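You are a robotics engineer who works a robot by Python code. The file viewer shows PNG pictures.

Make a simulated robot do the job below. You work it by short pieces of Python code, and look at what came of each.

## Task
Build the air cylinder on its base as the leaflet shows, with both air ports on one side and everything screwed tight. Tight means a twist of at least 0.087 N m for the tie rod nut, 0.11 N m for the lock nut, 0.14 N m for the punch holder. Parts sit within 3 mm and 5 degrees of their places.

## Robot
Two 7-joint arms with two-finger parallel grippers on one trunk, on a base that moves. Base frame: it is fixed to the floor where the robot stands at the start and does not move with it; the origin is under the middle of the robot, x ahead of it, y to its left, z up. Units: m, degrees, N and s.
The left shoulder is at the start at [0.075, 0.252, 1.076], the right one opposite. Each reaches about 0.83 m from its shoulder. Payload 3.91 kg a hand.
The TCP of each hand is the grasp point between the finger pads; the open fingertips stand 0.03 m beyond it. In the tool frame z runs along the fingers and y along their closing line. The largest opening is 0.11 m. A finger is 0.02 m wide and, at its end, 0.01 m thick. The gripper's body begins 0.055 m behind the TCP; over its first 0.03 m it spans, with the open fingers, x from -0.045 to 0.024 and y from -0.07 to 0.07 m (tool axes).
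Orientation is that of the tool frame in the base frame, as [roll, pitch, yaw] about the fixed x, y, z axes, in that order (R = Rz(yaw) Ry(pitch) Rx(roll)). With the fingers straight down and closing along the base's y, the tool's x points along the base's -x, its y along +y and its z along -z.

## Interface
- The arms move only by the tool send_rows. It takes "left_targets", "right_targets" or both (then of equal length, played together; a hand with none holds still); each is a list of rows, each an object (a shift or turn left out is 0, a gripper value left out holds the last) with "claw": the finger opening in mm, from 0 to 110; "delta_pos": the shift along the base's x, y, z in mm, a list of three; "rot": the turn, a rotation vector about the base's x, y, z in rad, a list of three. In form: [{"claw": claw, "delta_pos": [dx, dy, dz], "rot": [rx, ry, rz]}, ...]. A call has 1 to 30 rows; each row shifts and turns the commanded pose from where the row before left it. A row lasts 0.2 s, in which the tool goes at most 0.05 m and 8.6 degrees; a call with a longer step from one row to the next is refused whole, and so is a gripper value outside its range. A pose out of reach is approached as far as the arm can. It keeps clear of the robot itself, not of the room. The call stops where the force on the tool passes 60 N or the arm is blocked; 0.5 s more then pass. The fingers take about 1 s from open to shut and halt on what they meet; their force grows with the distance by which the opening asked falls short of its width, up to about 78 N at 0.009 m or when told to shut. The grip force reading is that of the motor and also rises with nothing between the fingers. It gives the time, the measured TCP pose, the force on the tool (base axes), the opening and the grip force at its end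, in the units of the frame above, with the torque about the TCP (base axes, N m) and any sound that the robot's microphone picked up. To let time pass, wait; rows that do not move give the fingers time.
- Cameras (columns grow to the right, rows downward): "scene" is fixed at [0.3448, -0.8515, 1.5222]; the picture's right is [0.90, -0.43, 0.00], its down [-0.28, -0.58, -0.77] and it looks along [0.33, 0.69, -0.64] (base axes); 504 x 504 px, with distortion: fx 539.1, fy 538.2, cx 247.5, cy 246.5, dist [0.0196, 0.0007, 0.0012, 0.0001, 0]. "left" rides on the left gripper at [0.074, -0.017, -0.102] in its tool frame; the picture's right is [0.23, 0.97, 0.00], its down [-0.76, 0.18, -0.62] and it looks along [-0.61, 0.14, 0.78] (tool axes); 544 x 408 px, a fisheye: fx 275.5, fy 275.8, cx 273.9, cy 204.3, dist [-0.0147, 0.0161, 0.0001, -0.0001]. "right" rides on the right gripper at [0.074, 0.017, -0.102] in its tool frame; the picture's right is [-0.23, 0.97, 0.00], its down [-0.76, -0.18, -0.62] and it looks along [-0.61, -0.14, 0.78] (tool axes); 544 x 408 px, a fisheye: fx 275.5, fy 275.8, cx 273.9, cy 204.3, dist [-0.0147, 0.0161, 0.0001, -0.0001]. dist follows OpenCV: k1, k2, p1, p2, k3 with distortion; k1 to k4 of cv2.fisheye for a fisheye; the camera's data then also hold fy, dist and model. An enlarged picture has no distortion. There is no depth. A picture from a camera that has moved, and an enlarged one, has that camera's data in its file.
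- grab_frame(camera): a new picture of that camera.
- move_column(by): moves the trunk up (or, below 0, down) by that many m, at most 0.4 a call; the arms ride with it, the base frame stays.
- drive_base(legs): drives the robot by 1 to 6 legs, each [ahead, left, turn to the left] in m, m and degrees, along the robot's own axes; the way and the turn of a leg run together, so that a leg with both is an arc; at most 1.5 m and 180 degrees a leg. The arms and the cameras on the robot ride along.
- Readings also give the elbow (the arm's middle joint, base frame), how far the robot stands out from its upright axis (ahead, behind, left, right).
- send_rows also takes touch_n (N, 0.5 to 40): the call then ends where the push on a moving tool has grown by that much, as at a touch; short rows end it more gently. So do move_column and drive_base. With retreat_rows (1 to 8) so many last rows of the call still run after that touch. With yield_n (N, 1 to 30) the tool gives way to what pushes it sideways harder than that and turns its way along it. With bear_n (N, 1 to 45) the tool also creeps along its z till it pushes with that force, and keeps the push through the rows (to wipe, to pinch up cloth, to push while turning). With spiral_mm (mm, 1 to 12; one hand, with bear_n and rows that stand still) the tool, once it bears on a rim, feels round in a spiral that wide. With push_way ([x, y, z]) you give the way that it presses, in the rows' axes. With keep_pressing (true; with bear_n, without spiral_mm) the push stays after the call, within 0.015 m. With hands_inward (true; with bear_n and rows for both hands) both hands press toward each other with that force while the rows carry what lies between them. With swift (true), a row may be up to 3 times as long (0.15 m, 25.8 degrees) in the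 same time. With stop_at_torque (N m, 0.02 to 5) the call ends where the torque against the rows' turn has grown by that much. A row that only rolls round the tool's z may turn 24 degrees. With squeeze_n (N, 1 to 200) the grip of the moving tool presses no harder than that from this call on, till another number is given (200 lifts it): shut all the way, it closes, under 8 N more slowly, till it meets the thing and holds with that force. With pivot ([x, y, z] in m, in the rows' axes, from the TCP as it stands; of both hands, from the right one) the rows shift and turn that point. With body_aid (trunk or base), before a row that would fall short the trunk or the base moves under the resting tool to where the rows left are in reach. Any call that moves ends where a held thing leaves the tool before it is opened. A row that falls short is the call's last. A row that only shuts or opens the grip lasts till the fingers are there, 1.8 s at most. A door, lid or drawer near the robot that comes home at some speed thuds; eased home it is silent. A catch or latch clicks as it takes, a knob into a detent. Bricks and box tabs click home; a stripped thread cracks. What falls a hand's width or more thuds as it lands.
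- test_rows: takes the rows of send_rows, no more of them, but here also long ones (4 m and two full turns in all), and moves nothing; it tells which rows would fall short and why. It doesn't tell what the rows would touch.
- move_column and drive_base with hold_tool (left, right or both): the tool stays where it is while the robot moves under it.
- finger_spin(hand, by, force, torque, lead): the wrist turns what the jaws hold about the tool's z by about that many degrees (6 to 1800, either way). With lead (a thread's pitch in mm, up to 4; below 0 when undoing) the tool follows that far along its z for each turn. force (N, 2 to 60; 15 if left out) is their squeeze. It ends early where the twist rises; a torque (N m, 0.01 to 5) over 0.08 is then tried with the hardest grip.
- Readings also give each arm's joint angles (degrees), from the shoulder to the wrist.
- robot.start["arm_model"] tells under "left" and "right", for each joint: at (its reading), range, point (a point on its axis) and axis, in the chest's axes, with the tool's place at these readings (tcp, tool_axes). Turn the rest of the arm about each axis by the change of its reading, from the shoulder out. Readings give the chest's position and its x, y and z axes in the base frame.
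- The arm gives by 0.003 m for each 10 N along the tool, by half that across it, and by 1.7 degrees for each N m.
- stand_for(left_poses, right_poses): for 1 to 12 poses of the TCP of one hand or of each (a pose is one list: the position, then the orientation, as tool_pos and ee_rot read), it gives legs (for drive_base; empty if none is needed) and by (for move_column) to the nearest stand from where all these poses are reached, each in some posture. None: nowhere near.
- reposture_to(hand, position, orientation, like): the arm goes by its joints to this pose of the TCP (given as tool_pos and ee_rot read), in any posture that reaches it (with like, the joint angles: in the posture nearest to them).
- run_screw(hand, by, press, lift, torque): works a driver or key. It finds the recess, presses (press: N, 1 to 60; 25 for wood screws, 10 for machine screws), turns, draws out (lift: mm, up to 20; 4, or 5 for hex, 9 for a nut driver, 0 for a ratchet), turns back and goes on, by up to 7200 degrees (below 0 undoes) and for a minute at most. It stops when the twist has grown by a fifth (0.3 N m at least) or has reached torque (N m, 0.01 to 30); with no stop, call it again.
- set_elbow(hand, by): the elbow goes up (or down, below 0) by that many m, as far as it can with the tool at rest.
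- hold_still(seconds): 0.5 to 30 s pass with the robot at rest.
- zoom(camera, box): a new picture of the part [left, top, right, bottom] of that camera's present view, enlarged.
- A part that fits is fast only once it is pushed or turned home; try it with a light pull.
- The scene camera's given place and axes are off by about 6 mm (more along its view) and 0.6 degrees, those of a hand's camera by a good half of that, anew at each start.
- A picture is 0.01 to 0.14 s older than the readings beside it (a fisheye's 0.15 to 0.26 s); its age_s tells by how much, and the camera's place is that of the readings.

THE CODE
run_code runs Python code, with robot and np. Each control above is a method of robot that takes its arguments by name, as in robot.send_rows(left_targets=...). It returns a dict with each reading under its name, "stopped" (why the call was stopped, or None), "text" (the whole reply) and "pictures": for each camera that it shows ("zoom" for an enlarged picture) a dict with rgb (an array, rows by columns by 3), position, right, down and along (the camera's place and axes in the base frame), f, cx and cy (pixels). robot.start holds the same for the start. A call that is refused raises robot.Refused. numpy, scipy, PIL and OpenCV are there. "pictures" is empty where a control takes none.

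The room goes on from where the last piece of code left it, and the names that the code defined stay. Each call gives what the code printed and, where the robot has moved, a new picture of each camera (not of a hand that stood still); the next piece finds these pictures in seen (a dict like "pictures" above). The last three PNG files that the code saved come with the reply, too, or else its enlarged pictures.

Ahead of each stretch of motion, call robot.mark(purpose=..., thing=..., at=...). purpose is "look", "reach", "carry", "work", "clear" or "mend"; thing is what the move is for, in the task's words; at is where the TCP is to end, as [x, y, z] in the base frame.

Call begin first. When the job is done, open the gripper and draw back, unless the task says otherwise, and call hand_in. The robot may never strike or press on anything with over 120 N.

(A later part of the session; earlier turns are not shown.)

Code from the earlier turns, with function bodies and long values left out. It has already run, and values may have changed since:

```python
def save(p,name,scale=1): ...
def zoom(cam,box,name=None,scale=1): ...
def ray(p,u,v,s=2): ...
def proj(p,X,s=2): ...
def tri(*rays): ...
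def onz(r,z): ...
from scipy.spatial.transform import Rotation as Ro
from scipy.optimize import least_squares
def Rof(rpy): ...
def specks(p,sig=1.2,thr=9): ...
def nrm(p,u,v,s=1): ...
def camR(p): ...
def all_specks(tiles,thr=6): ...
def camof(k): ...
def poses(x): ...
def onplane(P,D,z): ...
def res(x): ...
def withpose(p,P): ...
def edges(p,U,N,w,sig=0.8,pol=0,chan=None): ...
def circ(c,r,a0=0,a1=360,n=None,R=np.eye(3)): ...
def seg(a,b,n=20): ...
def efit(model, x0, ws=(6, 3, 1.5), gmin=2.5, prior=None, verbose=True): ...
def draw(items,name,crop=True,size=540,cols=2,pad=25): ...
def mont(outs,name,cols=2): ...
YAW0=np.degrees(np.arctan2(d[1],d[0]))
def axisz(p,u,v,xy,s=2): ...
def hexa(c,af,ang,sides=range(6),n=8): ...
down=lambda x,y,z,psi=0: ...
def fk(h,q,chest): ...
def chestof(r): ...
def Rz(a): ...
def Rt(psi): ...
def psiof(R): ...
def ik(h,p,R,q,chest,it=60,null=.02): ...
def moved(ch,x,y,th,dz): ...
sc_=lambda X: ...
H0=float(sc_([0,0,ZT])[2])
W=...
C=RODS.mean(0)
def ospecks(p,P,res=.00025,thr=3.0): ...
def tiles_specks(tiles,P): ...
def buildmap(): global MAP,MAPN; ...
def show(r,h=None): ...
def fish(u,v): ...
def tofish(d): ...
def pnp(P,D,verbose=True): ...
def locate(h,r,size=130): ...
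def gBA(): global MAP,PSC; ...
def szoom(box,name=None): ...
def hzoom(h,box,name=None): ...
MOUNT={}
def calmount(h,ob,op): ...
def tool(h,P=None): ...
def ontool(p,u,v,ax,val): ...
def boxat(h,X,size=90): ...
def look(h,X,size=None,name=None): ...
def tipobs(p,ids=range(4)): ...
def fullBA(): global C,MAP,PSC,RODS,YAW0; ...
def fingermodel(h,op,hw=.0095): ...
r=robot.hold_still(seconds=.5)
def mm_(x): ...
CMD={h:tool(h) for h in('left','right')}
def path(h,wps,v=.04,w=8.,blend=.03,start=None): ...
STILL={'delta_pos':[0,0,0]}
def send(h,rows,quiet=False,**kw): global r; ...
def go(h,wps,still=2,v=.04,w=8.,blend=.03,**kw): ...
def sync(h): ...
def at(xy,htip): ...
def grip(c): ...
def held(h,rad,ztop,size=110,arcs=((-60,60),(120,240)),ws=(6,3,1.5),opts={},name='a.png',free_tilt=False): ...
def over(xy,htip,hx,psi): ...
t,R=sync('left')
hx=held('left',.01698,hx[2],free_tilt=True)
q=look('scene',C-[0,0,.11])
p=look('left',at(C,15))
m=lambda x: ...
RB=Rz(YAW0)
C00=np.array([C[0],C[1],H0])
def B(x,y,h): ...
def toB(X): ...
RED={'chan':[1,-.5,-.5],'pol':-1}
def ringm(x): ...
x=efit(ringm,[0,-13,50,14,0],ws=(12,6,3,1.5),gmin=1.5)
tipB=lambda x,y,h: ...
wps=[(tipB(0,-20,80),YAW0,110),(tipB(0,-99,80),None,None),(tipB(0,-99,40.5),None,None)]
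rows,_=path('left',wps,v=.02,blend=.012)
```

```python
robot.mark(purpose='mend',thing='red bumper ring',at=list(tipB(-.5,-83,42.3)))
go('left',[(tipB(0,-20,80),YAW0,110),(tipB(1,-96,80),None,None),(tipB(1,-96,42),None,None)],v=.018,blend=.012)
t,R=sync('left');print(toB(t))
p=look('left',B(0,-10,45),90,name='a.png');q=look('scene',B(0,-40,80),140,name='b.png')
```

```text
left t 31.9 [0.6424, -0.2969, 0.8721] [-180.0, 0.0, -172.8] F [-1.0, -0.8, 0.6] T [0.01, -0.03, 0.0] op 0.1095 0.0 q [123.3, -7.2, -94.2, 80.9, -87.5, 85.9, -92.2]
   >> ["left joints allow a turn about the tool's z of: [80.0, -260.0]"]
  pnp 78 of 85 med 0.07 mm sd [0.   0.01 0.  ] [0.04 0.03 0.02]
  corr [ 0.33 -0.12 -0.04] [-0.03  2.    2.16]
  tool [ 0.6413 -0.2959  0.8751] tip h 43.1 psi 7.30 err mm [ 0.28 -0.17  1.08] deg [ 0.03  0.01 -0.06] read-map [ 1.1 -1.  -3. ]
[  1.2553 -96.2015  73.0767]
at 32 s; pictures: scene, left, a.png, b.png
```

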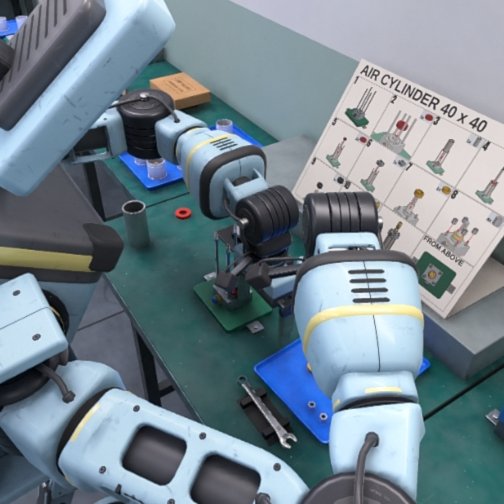

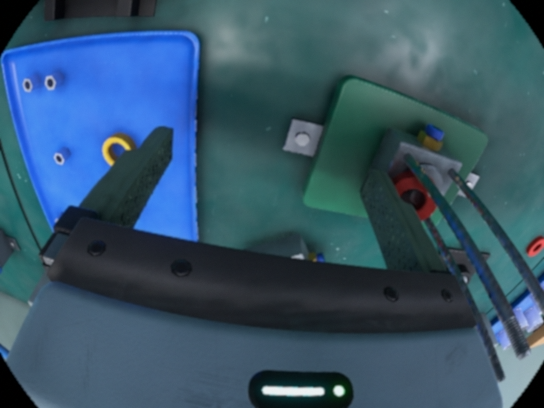

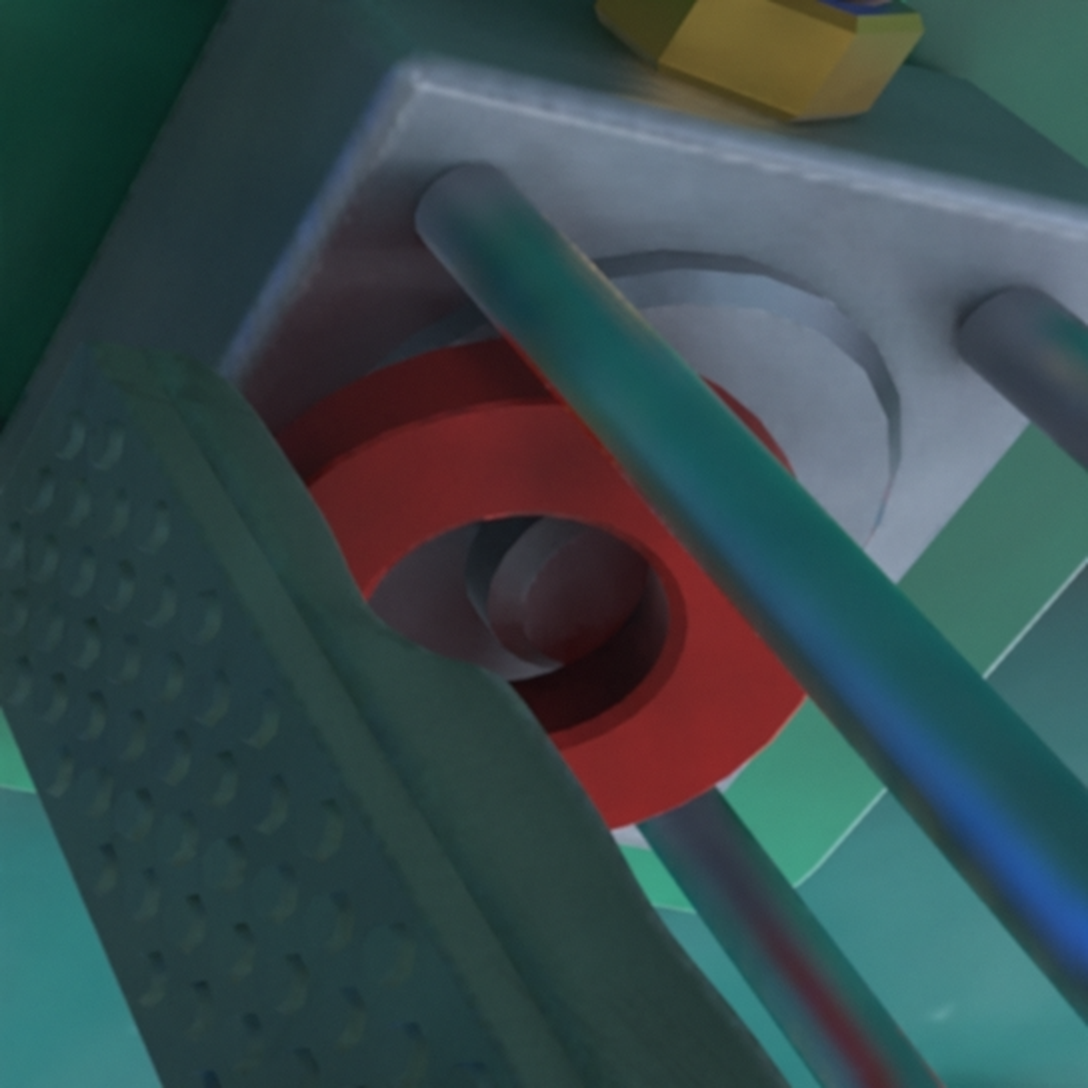

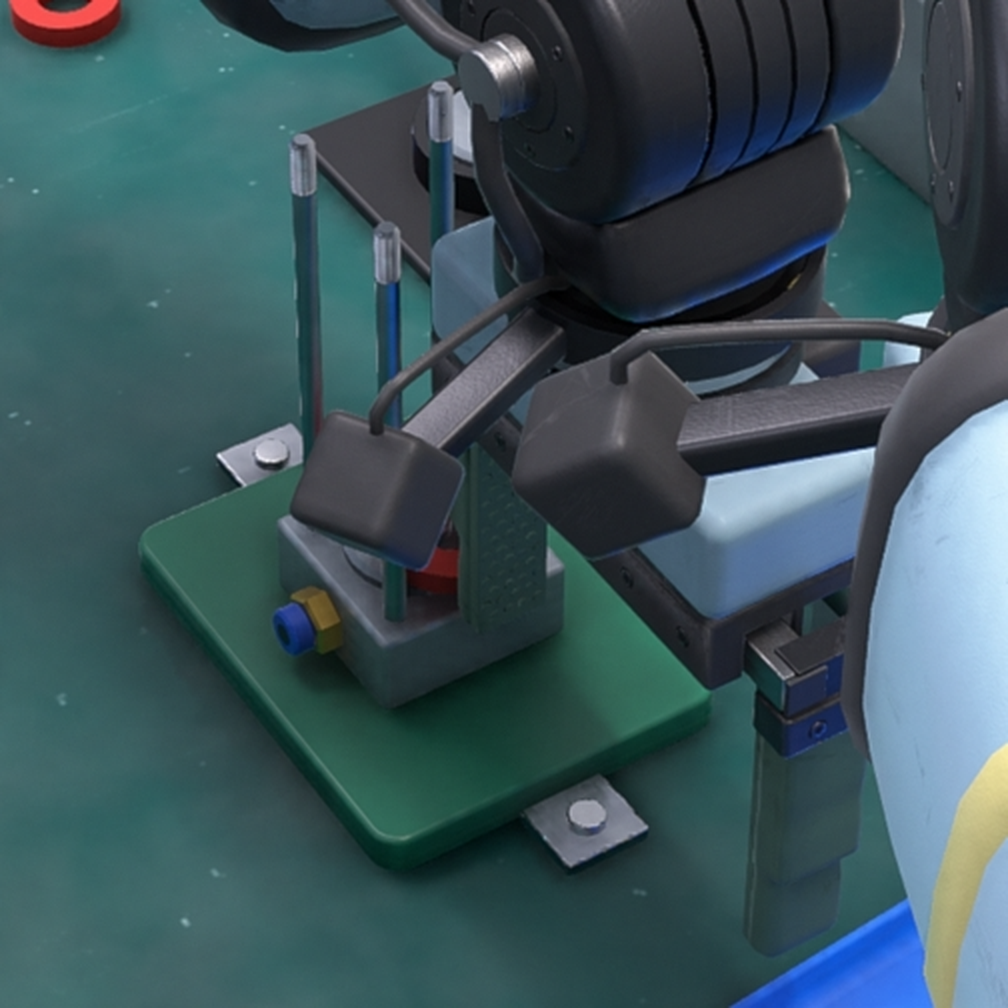

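```python
go('left',[(tipB(1,-92,41.2),YAW0,None),(tipB(-.3,-84,42),None,None)],v=.0025,touch_n=4)
t,R=sync('left');print(toB(t))
p=look('left',B(0,-5,45),90,name='a.png');q=look('scene',B(0,-10,50),84,name='b.png')
```

```text
left t 33.9 [0.6404, -0.2857, 0.8703] [-180.0, 0.0, -172.7] F [0.5, 0.3, -0.2] T [0.0, -0.01, -0.02] op 0.1095 0.1 q [123.3, -5.0, -94.4, 83.8, -87.7, 85.7, -91.5]
   >> ["left joints allow a turn about the tool's z of: [80.0, -260.0]"]
  pnp 83 of 93 med 0.06 mm sd [0.   0.01 0.  ] [0.04 0.03 0.02]
  corr [ 0.4  -0.1  -0.01] [1.08 1.71 0.93]
  tool [ 0.6381 -0.2845  0.8738] tip h 41.9 psi 7.29 err mm [-0.08 -0.46 -0.13] deg [ 0.   -0.01 -0.06] read-map [ 2.3 -1.2 -3.5]
[ -0.4366 -84.4491  71.8689]
at 34 s; pictures: scene, left, a.png, b.png
```

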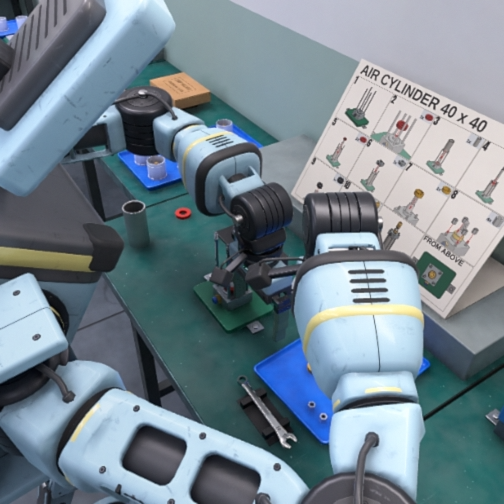

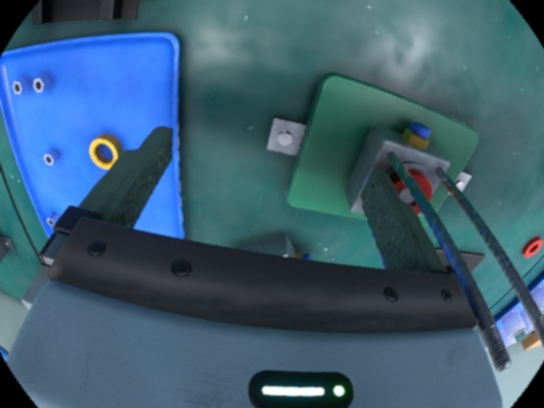

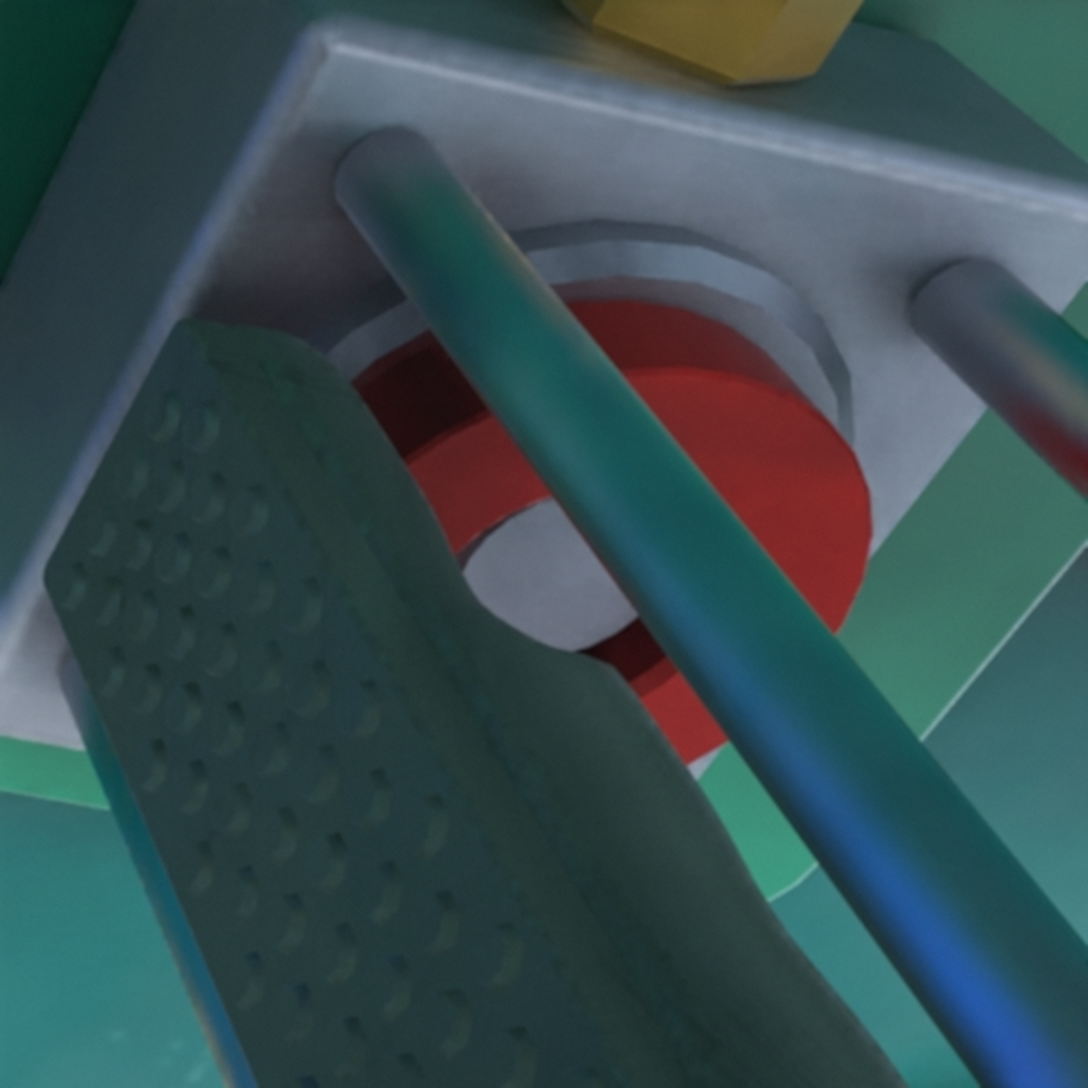

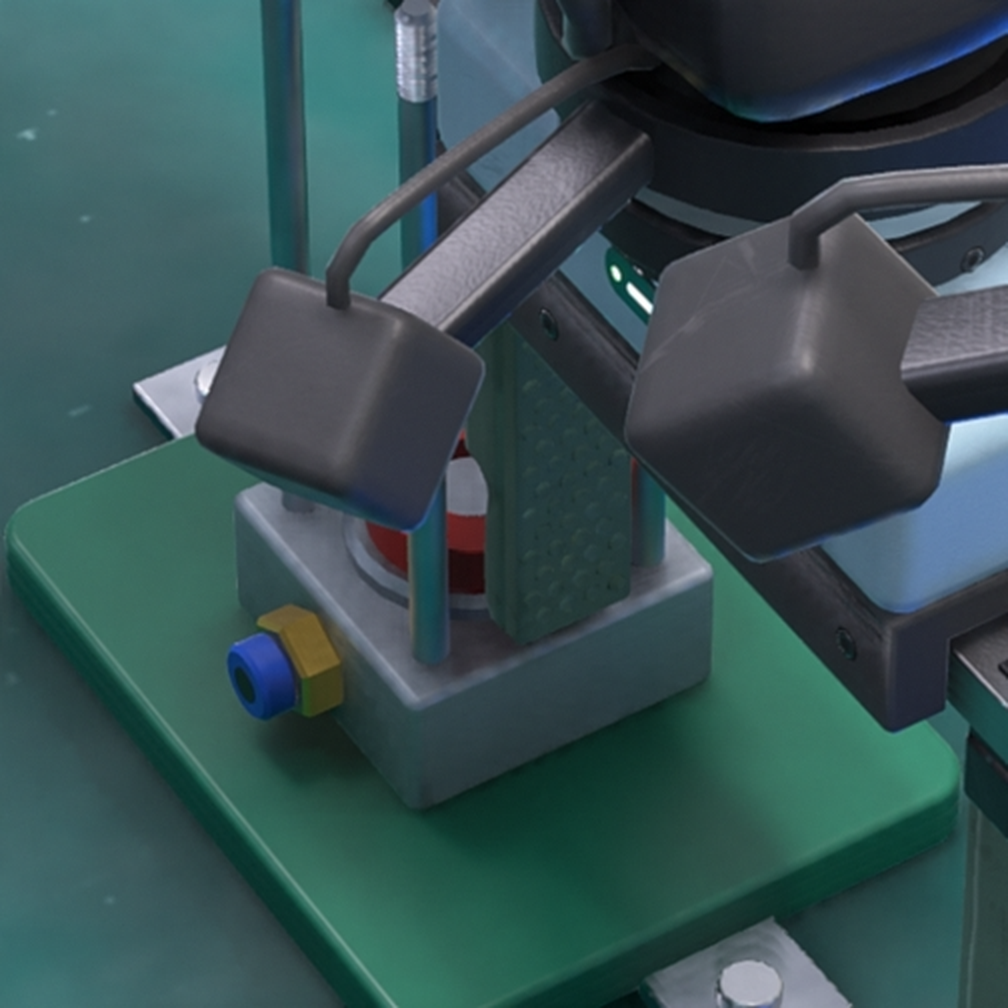

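```python
def ringm(x):
    Rr=RB@Ro.from_rotvec(np.radians([x[3],x[4],0])).as_matrix();c=B(*x[:3]);b=c-Rr[:,2]*.008
    return [(p,circ(c,.01698,70,165,R=Rr),RED),(p,circ(c,.01698,200,218,R=Rr),RED),(p,circ(c,.01698,28,35,R=Rr),RED),(p,circ(b,.01698,125,170,R=Rr),RED),(q,circ(b,.01698,165,195,R=Rr),RED),(q,circ(c,.01698,222,238,R=Rr),RED)]
x=efit(ringm,[0,0,48,0,0],ws=(8,4,1.5),gmin=1.5);print(x);draw(ringm(x),'a.png',size=700,pad=40)
```

```text
n 40 of 66 med px 0.23
[-0.8279 -3.2923 51.162  -1.3381 -0.8677]
at 34 s; pictures: a.png
```

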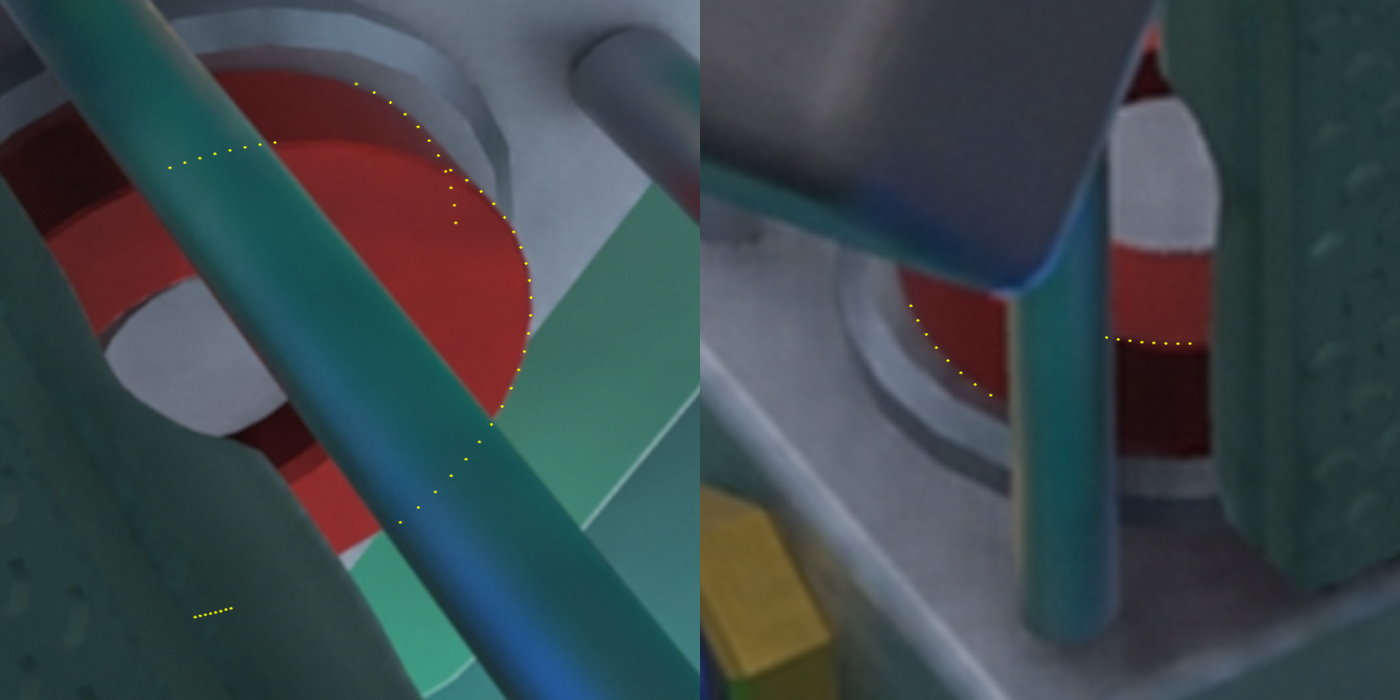

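```python
def ringfit(pts,x0):
    def f(x):
        Rr=RB@Ro.from_rotvec(np.radians([x[3],x[4],0])).as_matrix();c=B(*x[:3]);n=Rr[:,2];o_=[]
        for pic,u,v,dz,rad in pts:
            o,d=ray(pic,u,v);cc=c-n*dz/1000;X=o+d*((cc-o)@n)/(d@n);o_.append(np.linalg.norm(X-cc)*1000-rad)
        return o_
    s=least_squares(f,x0);print(s.x.round(2),s.fun.round(2));return s.x
pts=[(p,u,v,0,17) for u,v in((410,463),(485,411),(630,369),(740,376),(830,425),(871,520),(840,628),(720,746))]+[(p,u,v,8,17) for u,v in((358,380),(425,334),(600,300),(700,315))]+[(q,u,v,8,17) for u,v in((385,558),(460,593))]+[(q,465,553,0,17)]
x=ringfit(pts,[0,-1,49,5,0])
def ringm(x):
    Rr=RB@Ro.from_rotvec(np.radians([x[3],x[4],0])).as_matrix();c=B(*x[:3]);b=c-Rr[:,2]*.008
    return [(pp,circ(cc,.01698,R=Rr),RED) for pp in(p,q) for cc in (b,c)]
draw(ringm(x),'a.png',size=700,pad=40)
```

```text
[ 0.89 -0.33 47.46 -0.01 -0.35] [-0.58 -0.09  0.02  0.03  0.01  0.07  0.13  0.    0.14  0.47 -0.24 -0.12 -0.12  0.44  0.  ]
at 34 s; pictures: a.png
```

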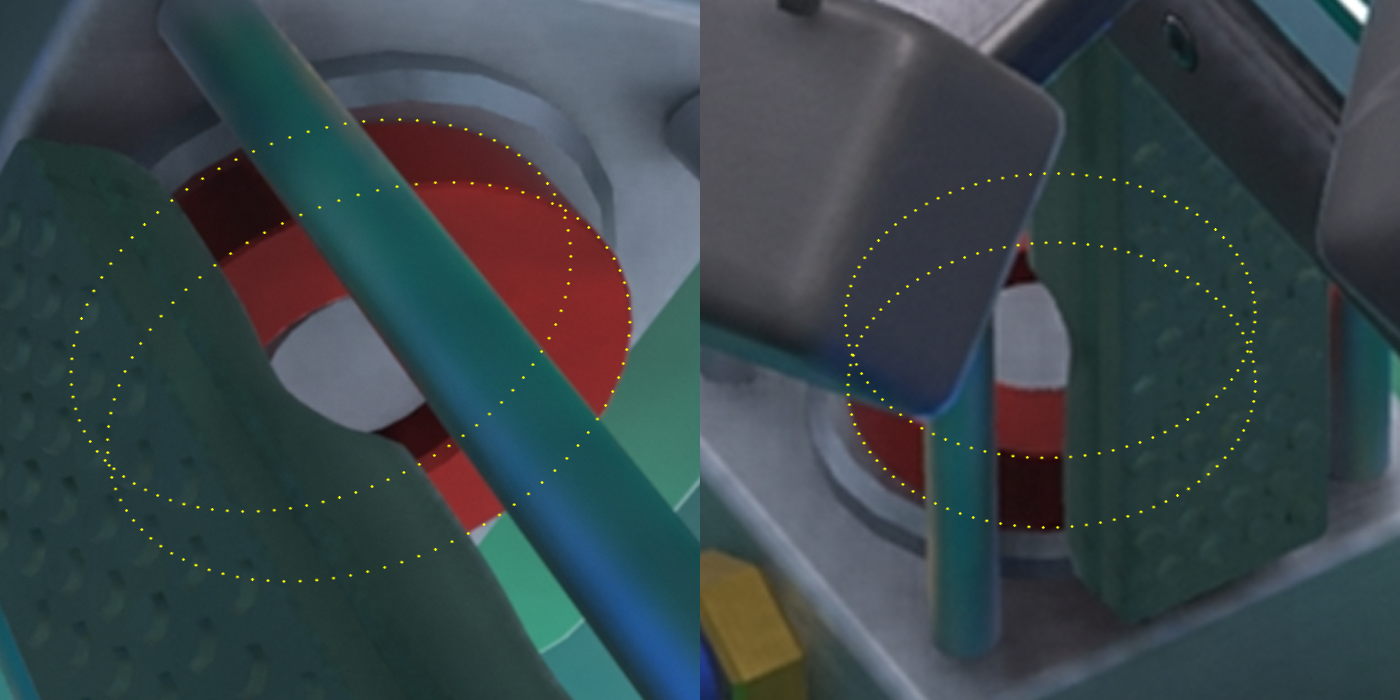

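```python
wps=[(tipB(0,-92,60),YAW0,None),(tipB(0,-92,200),None,None),(at(W['barrel'],200),None,62),(at(W['barrel'],98),None,None)]
rows,_=path('left',wps,blend=.03);tr=robot.test_rows(left_targets=rows)['text'];print(tr)
assert 'every row' in tr
robot.mark(purpose='reach',thing='barrel',at=list(at(W['barrel'],52)))
go('left',wps,blend=.03)
t,R=sync('left')
p=look('left',W['barrel'],120)
m=lambda x:[(p,circ([x[0],x[1],H0+.0899],x[2]),{'pol':-1})]
x=efit(m,[*W['barrel'][:2],.0225]);print((x[:2]-W['barrel'][:2])*1000,x[2]);draw(m(x),'a.png',size=600)
```

```text
every row is in reach
left t 38.1 [0.5236, 0.0447, 0.9263] [180.0, -0.3, -172.6] F [-0.8, 0.3, 0.4] T [0.02, 0.0, -0.03] op 0.0617 0.0 q [121.5, 58.7, -81.0, 135.8, -83.3, 96.3, -102.5]
   >> ["left joints allow a turn about the tool's z of: [70.0, -270.0]"]
  pnp 79 of 139 med 0.07 mm sd [0.01 0.01 0.01] [0.06 0.06 0.05]
  corr [ 0.32 -0.07  0.07] [0.25 0.69 1.3 ]
  tool [0.5213 0.0453 0.9291] tip h 97.2 psi 7.41 err mm [-1.25  0.78 -0.84] deg [-0.1   0.18  0.05] read-map [ 2.3 -0.6 -2.8]
   n 87 of 90 med px 0.24
[-0.1768 -0.2186] 0.022507942512620126
at 38 s; pictures: scene, left, a.png
```

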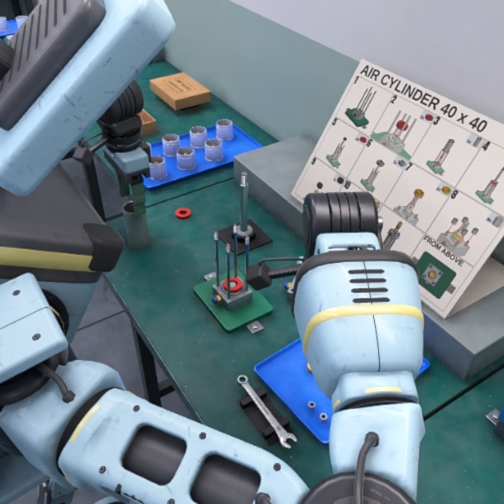

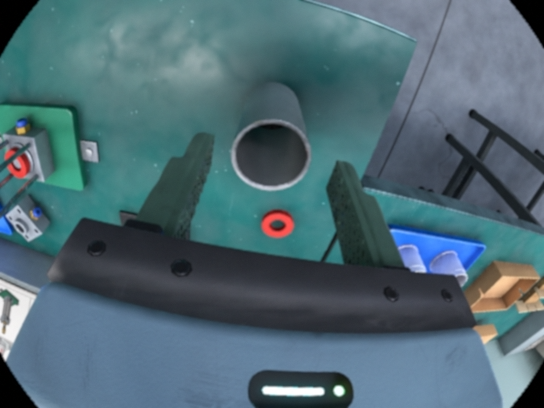

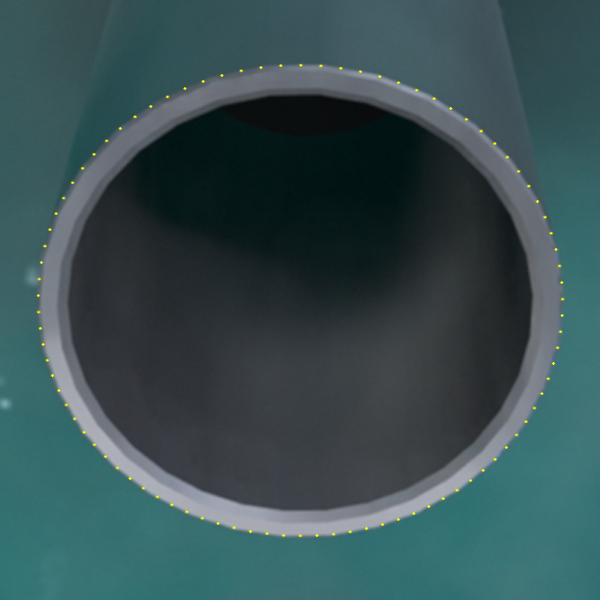

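```python
W['barrel'][:2]=x[:2]
q=look('scene',B(0,0,48));m=lambda x:[(q,circ([x[0],x[1],H0+.0478],.01698,a,b),{}) for a,b in((-90,60),(130,180))]
x=efit(m,C[:2]);print('bumper',toB([*x,H0]));draw(m(x),'b.png',size=600,pad=50)
rows,end=path('left',[(at(W['barrel'],54),YAW0,None)],v=.018)
send('left',rows+[STILL,grip(0),STILL,STILL],squeeze_n=25);CMD['left']=end
t,R=sync('left')
hx=held('left',.0225,-.006,size=130,free_tilt=True,opts={'pol':1})
print(t+R@hx[:3]-W['barrel'])
```

```text
n 48 of 49 med px 0.22
bumper [ 0.5331 -0.5502  0.    ]
left t 41.1 [0.5252, 0.0436, 0.8824] [179.7, -0.2, -172.6] F [0.2, 0.0, -0.1] T [0.0, 0.02, -0.03] op 0.0445 22.0 q [117.2, 58.5, -85.5, 136.0, -90.9, 92.5, -102.6]
   >> ["left joints allow a turn about the tool's z of: [70.0, -270.0]"]
  pnp 49 of 75 med 0.06 mm sd [0.02 0.01 0.01] [0.06 0.07 0.06]
  corr [ 0.37 -0.19  0.08] [0.65 1.43 2.48]
  tool [0.5236 0.044  0.8865] tip h 54.5 psi 7.42 err mm [ 1.25 -0.3   0.55] deg [0.22 0.1  0.06] read-map [ 1.6 -0.4 -4.1]
   n 10 of 60 med px 0.12
  held (tool frame) mm [  6.28  -2.77 -11.25] tilt [-1.35  6.75]
[-0.0046 -0.0039  0.0059]
at 41 s; pictures: scene, left, b.png, a.png
```

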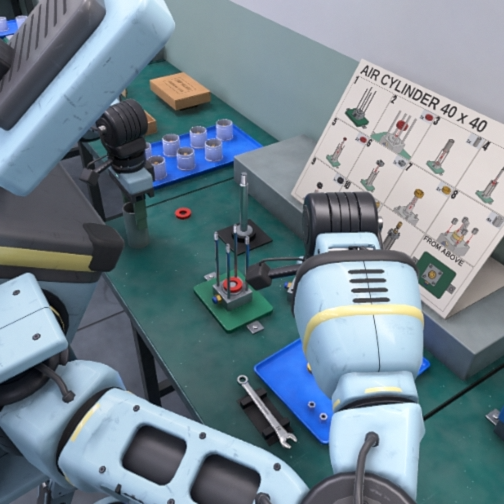

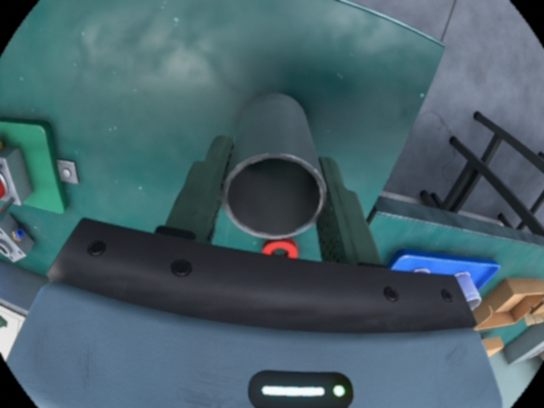

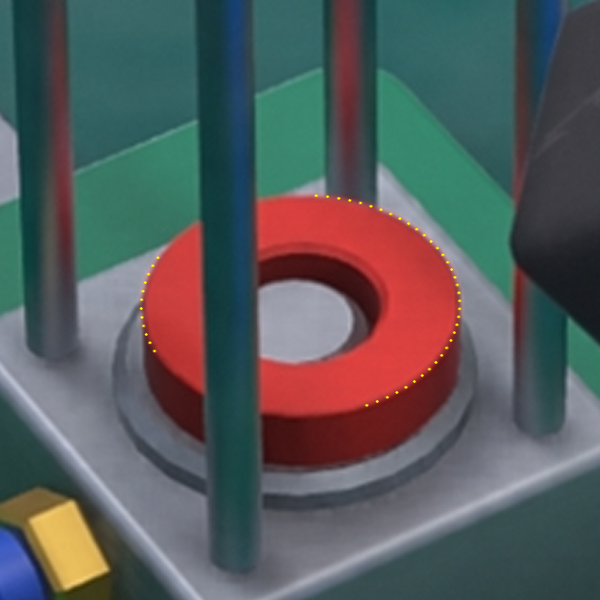

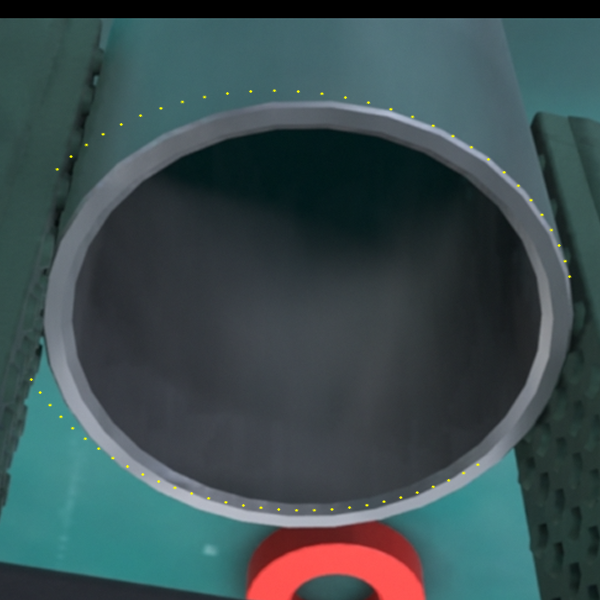

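```python
def toolpic(h,X,size):
    Rm,tm=MOUNT[h];u=tofish((np.asarray(X)-tm)@Rm);lo=np.clip(np.round(u-size/2),0,[544-size,408-size])
    return withpose(zoom(h,[*lo,*(lo+size)]),(Rm,tm))
def held(h,rad,x0,size=110,arcs=((-60,60),(120,240)),ws=(6,3,1.5),opts={},name='a.png',free_tilt=True):
    p=toolpic(h,x0[:3],size)
    m=lambda x:[(p,circ(x[:3],rad,a,b,R=Ro.from_rotvec([x[3],x[4],0]).as_matrix()),opts) for a,b in arcs]
    x=efit(m,[*x0[:3],0,0],ws=ws,prior=lambda x:x[3:]*(1 if free_tilt else 1e4),gmin=1.5)
    print('  held (tool frame) mm',(x[:3]*1000).round(2),'tilt',np.degrees(x[3:]).round(2))
    if name: draw(m(x),name,size=600)
    return x
top=R.T@(at(W['barrel'],60)-t);bot=R.T@(at(W['barrel'],-30)-t);print(top*1000,bot*1000)
hx=held('left',.0225,top,size=130)
robot.mark(purpose='carry',thing='barrel',at=list(at(C,90.5)))
go('left',[(at(W['barrel'],250),YAW0,None),(over(C,250,hx,YAW0),None,None),(over(C,222,hx,YAW0),None,None)],v=.03,blend=.07)
t,R=sync('left')
hx=held('left',.0225,hx,size=130)
q=look('scene',B(0,0,185),100)
def sil(p,c0,c1,rad,n=25):
    a=np.asarray(c1)-c0;a/=np.linalg.norm(a);v=p['position']-c0;v-=a*(v@a);d=np.linalg.norm(v);v/=d;s=np.cross(a,v);k=rad/d
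    return [seg(c0+rad*(k*v+sg*np.sqrt(1-k*k)*s),c1+rad*(k*v+sg*np.sqrt(1-k*k)*s),n) for sg in(-1,1)]
T_=t+R@hx[:3];B_=t+R@(hx[:3]+[bot[0]-top[0],0,.09]);print(toB(T_),toB(B_))
pb=look('left',B_,90)
m=lambda x:[(q,circ([x[0],x[1],B_[2]],.0225,160,335),{}),(pb,circ([x[0],x[1],B_[2]],.0225,130,265),{})]
x=efit(m,B_[:2],gmin=1.5);print('bottom',toB([*x,B_[2]]));draw(m(x),'b.png',size=600,pad=60)
```

```text
[ 1.211   0.4821 -5.45  ] [ 1.0963  0.1147 84.5491]
   n 59 of 60 med px 0.26
  held (tool frame) mm [ 0.78 -0.05 -4.55] tilt [-0.75 -0.92]
left t 45.4 [0.6286, -0.2001, 1.0495] [-180.0, 0.2, -172.7] F [-0.4, -0.3, -0.6] T [0.02, 0.02, -0.01] op 0.0445 22.6 q [140.3, 8.6, -83.5, 91.7, -71.1, 98.3, -94.5]
   >> ["left joints allow a turn about the tool's z of: [80.0, -280.0]"]
  pnp 107 of 140 med 0.09 mm sd [0.01 0.01 0.  ] [0.08 0.06 0.04]
  corr [ 0.3  -0.15 -0.05] [0.38 2.18 1.71]
  tool [ 0.6278 -0.1999  1.0537] tip h 221.7 psi 7.36 err mm [-0.69  0.59 -0.27] deg [ 0.01 -0.24  0.01] read-map [ 0.8 -0.2 -4.2]
   n 59 of 60 med px 0.24
  held (tool frame) mm [ 1.07 -0.24 -5.21] tilt [-0.72  0.18]
[ -0.9158   0.4892 256.9354] [ -0.4286   0.4634 166.9367]
   n 71 of 76 med px 0.34
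bottom [ -0.3897   0.8214 166.9367]
at 45 s; pictures: scene, left, a.png, b.png
```

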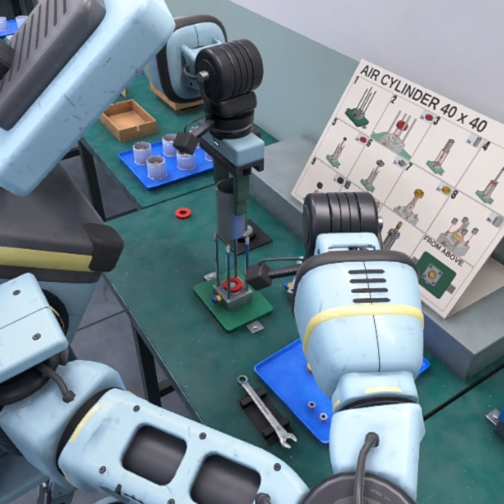

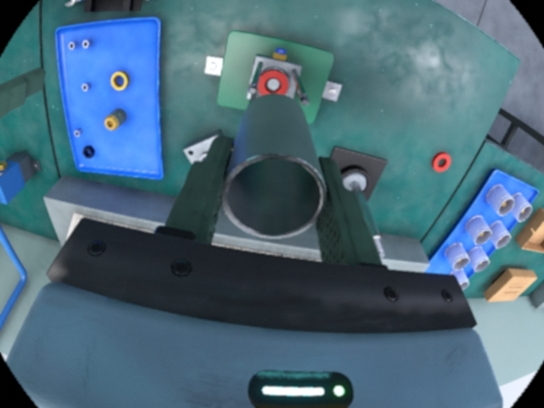

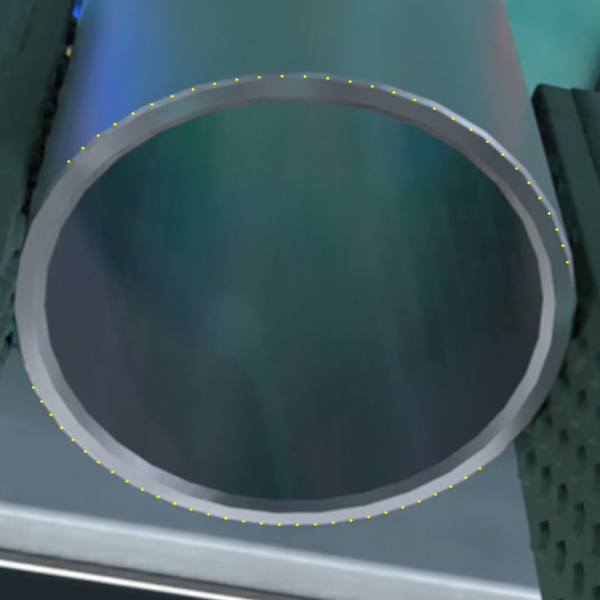

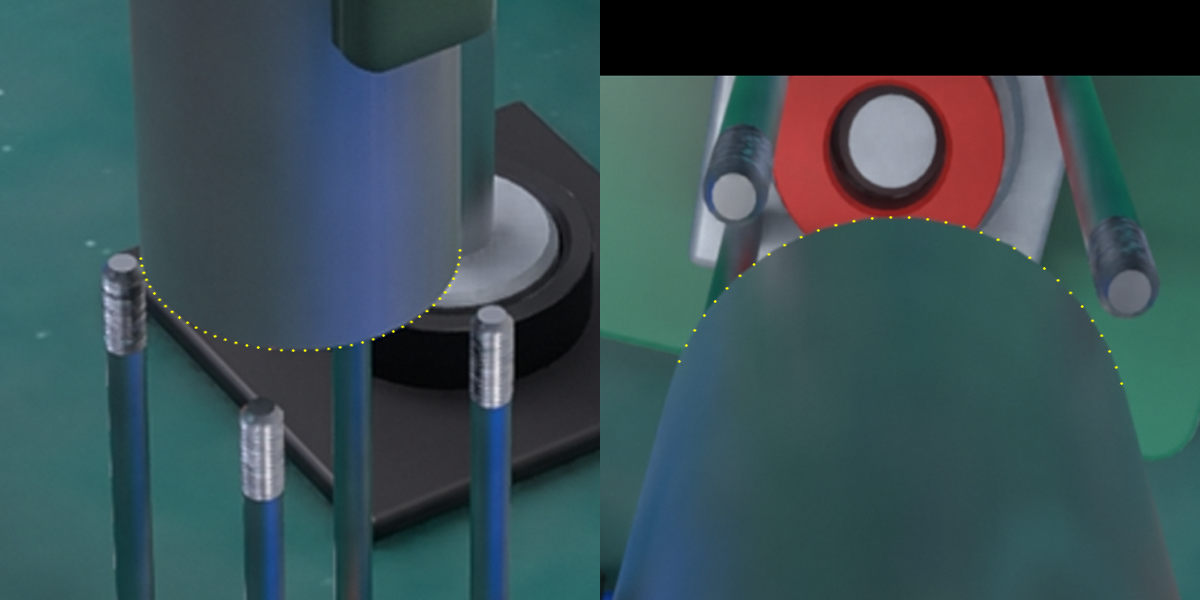

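```python
hb=np.array([.001,0])
go('left',[(over(C,217,hb,YAW0),YAW0,None),(over(C,208,hb,YAW0),None,None)],v=.006,still=0,touch_n=5)
assert not r['stopped']
go('left',[(over(C,107,hb,YAW0),YAW0,None)],v=.018)
t,R=sync('left');print(toB(t+R@[.001,0,.0847]))
```

```text
left t 46.6 [0.6313, -0.2027, 1.0362] [-180.0, 0.2, -172.7] F [0.2, 0.6, -0.7] T [0.02, -0.03, -0.03] op 0.0445 22.7 q [139.1, 8.5, -84.3, 92.5, -72.3, 97.2, -94.1]
   >> ["left joints allow a turn about the tool's z of: [80.0, -280.0]"]
left t 48.5 [0.6311, -0.2021, 0.935] [-179.7, -0.1, -172.7] F [0.2, -0.3, -0.3] T [0.04, -0.02, 0.01] op 0.0445 22.7 q [130.6, 9.7, -91.5, 98.1, -81.0, 88.4, -91.9]
   >> ["left joints allow a turn about the tool's z of: [80.0, -290.0]"]
  pnp 107 of 131 med 0.06 mm sd [0.   0.01 0.  ] [0.04 0.03 0.02]
  corr [ 0.23 -0.14  0.02] [1.26 1.93 0.15]
  tool [ 0.6293 -0.2015  0.9395] tip h 107.5 psi 7.34 err mm [ 0.63 -0.98  0.54] deg [-0.39 -0.02 -0.02] read-map [ 1.8 -0.6 -4.5]
[ 0.4515 -1.6255 52.8456]
at 49 s; pictures: scene, left, 273_zoom.png, 274_zoom.png, 275_zoom.png
```

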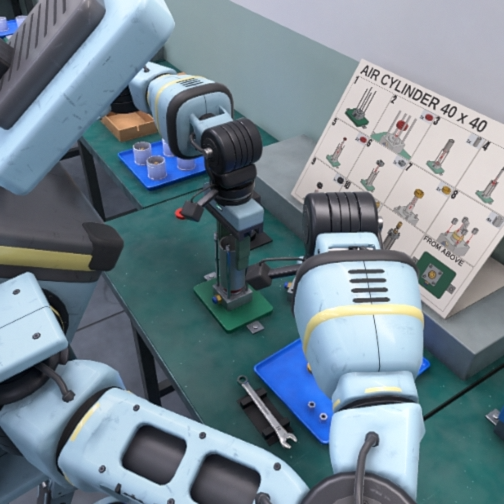

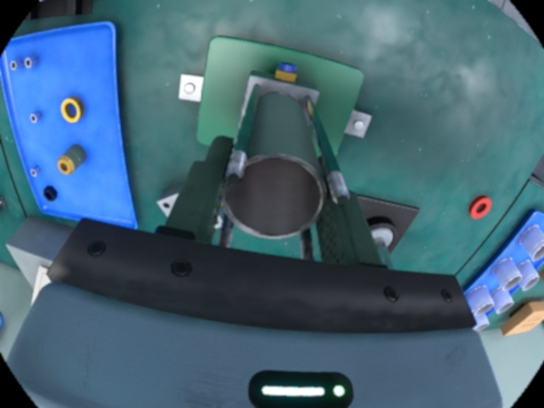

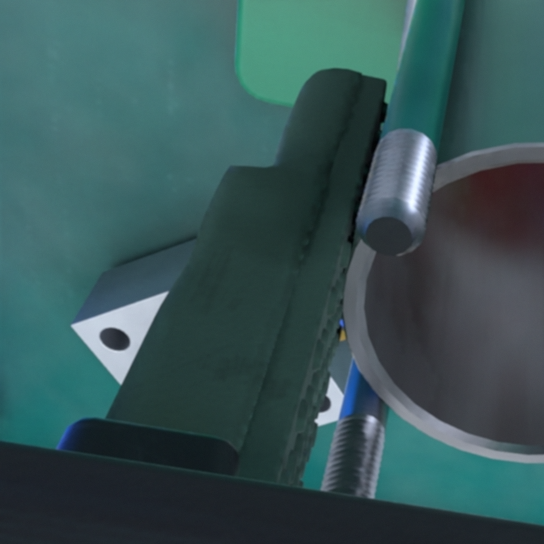

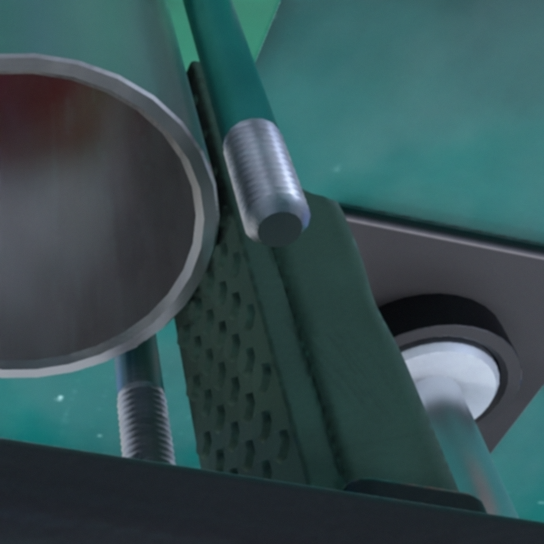

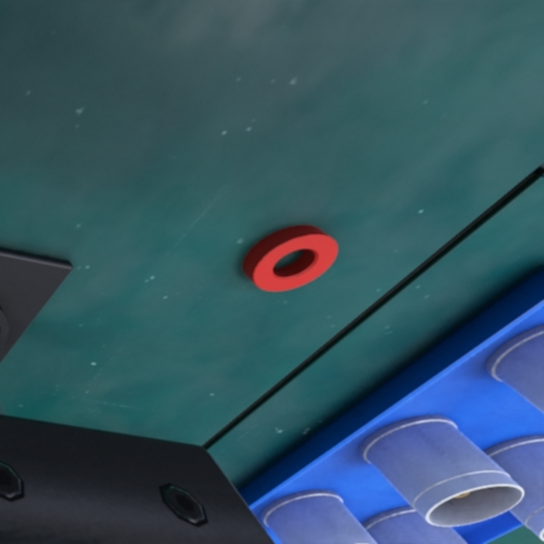

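```python
go('left',[(over(C,102,hb,YAW0)+[0,-.0002,0],YAW0,None),(over(C,88.5,hb,YAW0)+[0,-.0002,0],None,None)],v=.003,touch_n=8)
t,R=sync('left');print(toB(t+R@[.001,0,.0847]))
hx=held('left',.0225,hx,size=130);print('top',toB(t+R@hx[:3]))
q=look('scene',B(0,0,70),84,name='b.png')
```

```text
left t 50.7 [0.6294, -0.2009, 0.9188] [179.7, -0.2, -172.8] F [0.9, 0.5, 3.9] T [-0.06, 0.01, 0.02] op 0.0445 22.3 q [129.2, 9.5, -92.8, 98.4, -82.5, 87.6, -91.6]
   >> ["left joints allow a turn about the tool's z of: [80.0, -290.0]"]
  pnp 104 of 114 med 0.07 mm sd [0.   0.01 0.  ] [0.04 0.03 0.02]
  corr [ 0.39 -0.13  0.05] [-1.2   2.11  1.39]
  tool [ 0.6285 -0.2004  0.9226] tip h 90.6 psi 7.33 err mm [-0.17  0.36  2.12] deg [ 0.16  0.16 -0.03] read-map [ 0.9 -0.5 -3.8]
[-0.3504  0.4455 35.9236]
   n 56 of 60 med px 0.21
  held (tool frame) mm [ 1.33 -0.02 -5.29] tilt [-0.02 -0.39]
top [ -0.4652   0.1432 125.9092]
at 51 s; pictures: scene, left, a.png, b.png
```

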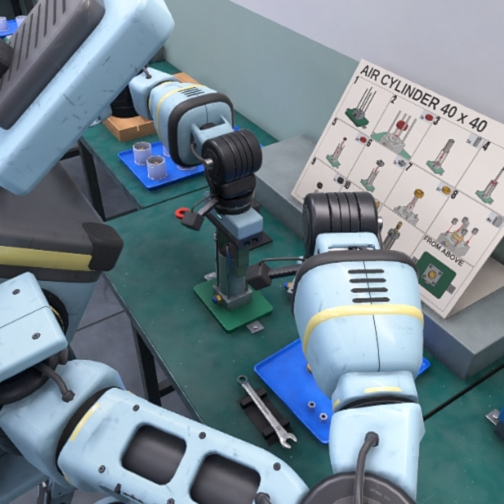

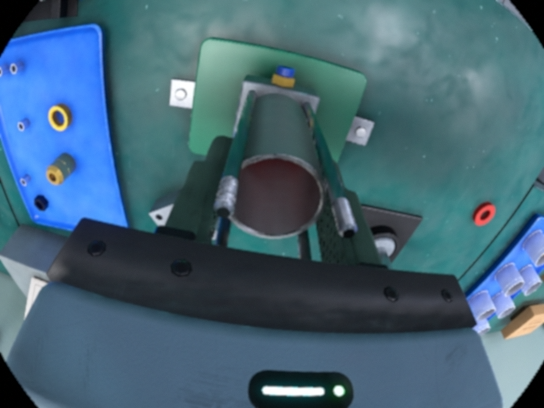

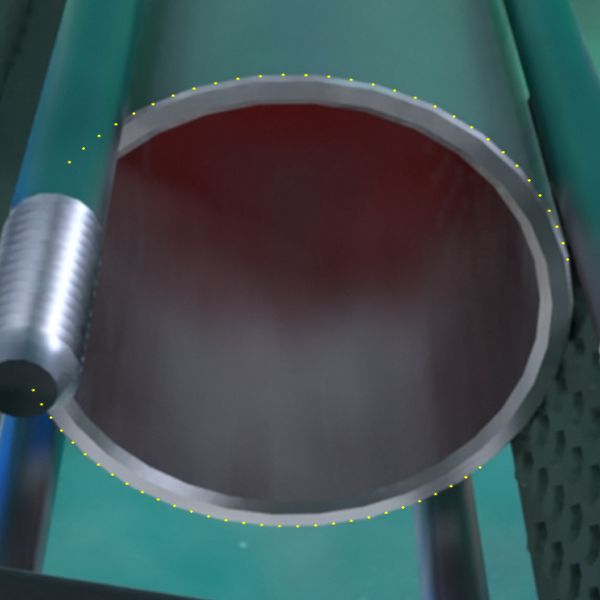

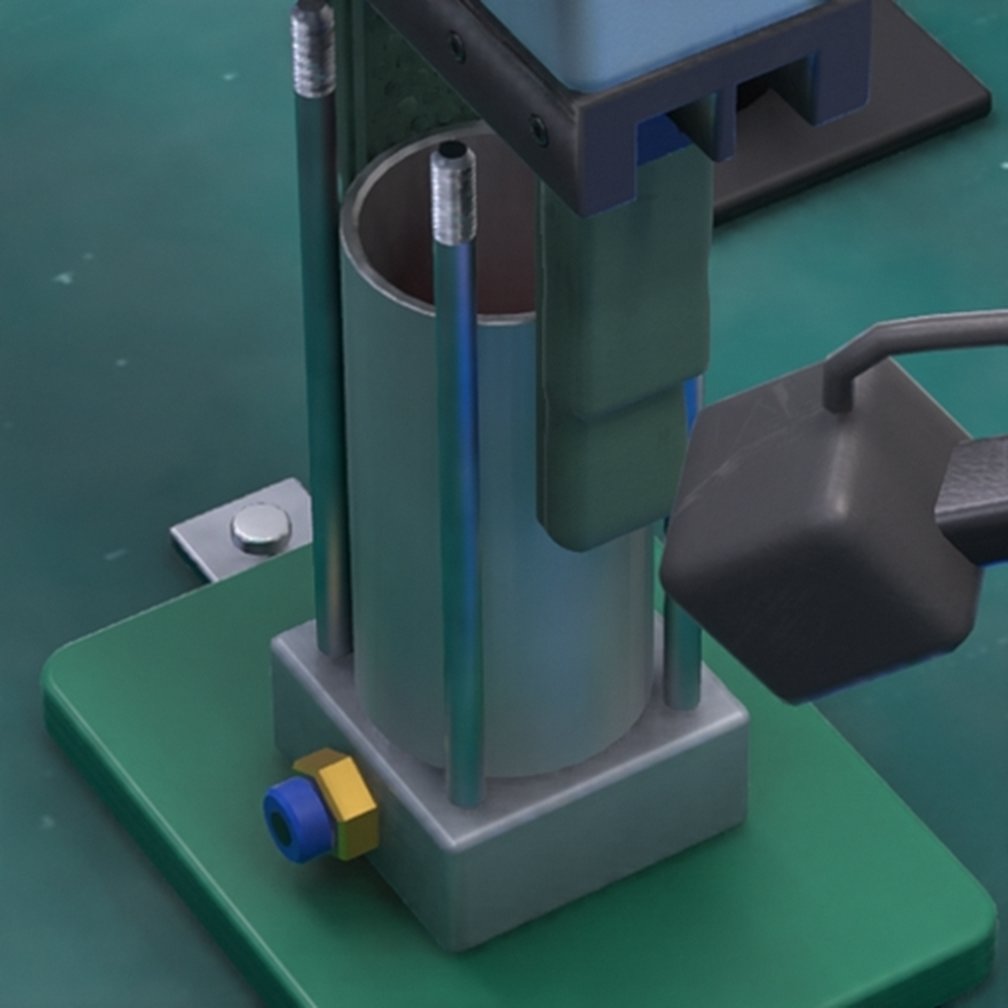

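```python
CMD['left']=(np.array([t[0],t[1],H0+.03+.089]),R)
robot.mark(purpose='clear',thing='barrel',at=list(at(C,185)))
send('left',[grip(56)],quiet=True)
robot.mark(purpose='reach',thing='piston with rod',at=list(at(W['piston'],98)))
go('left',[(at(C,195),YAW0,None),(at(W['piston'],195),None,36),(at(W['piston'],150),None,None)],v=.035,blend=.025)
t,R=sync('left')
p=look('left',at(W['piston'],130),90);q=look('scene',B(0,0,126))
m=lambda x:[(p,circ([x[0],x[1],H0+.160],x[2]),{})]
x=efit(m,[*W['piston'][:2],.005],ws=(4,2,1));print((x[:2]-W['piston'][:2])*1000,x[2]);it=m(x);xp=x
m=lambda x:[(q,circ([x[0],x[1],H0+.126],.0225),{})]
x=efit(m,C[:2],ws=(3,1.5));print('barrel top',toB([*x,H0]));draw(it+m(x),'a.png',size=600);BT=x
```

```text
>> ["left joints allow a turn about the tool's z of: [80.0, -290.0]"]
left t 54.4 [0.7294, -0.0368, 0.978] [179.8, -0.2, -172.9] F [0.2, -0.3, -0.7] T [-0.03, -0.02, 0.04] op 0.0353 0.0 q [130.9, 25.7, -88.1, 84.8, -81.8, 97.0, -120.4]
   >> ["left joints allow a turn about the tool's z of: [50.0, -310.0]"]
  pnp 75 of 90 med 0.08 mm sd [0.01 0.02 0.01] [0.09 0.06 0.03]
  corr [ 0.46 -0.12  0.06] [0.33 2.65 1.88]
  tool [ 0.7283 -0.0368  0.9822] tip h 150.2 psi 7.24 err mm [ 0.64 -0.57  0.24] deg [ 0.04  0.31 -0.12] read-map [ 1.1  0.  -4.2]
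   n 83 of 90 med px 0.26
[0.1174 0.0168] 0.004973453519202092
   n 88 of 90 med px 0.26
barrel top [-0.4557  0.2528  0.    ]
at 54 s; pictures: scene, left, a.png
```

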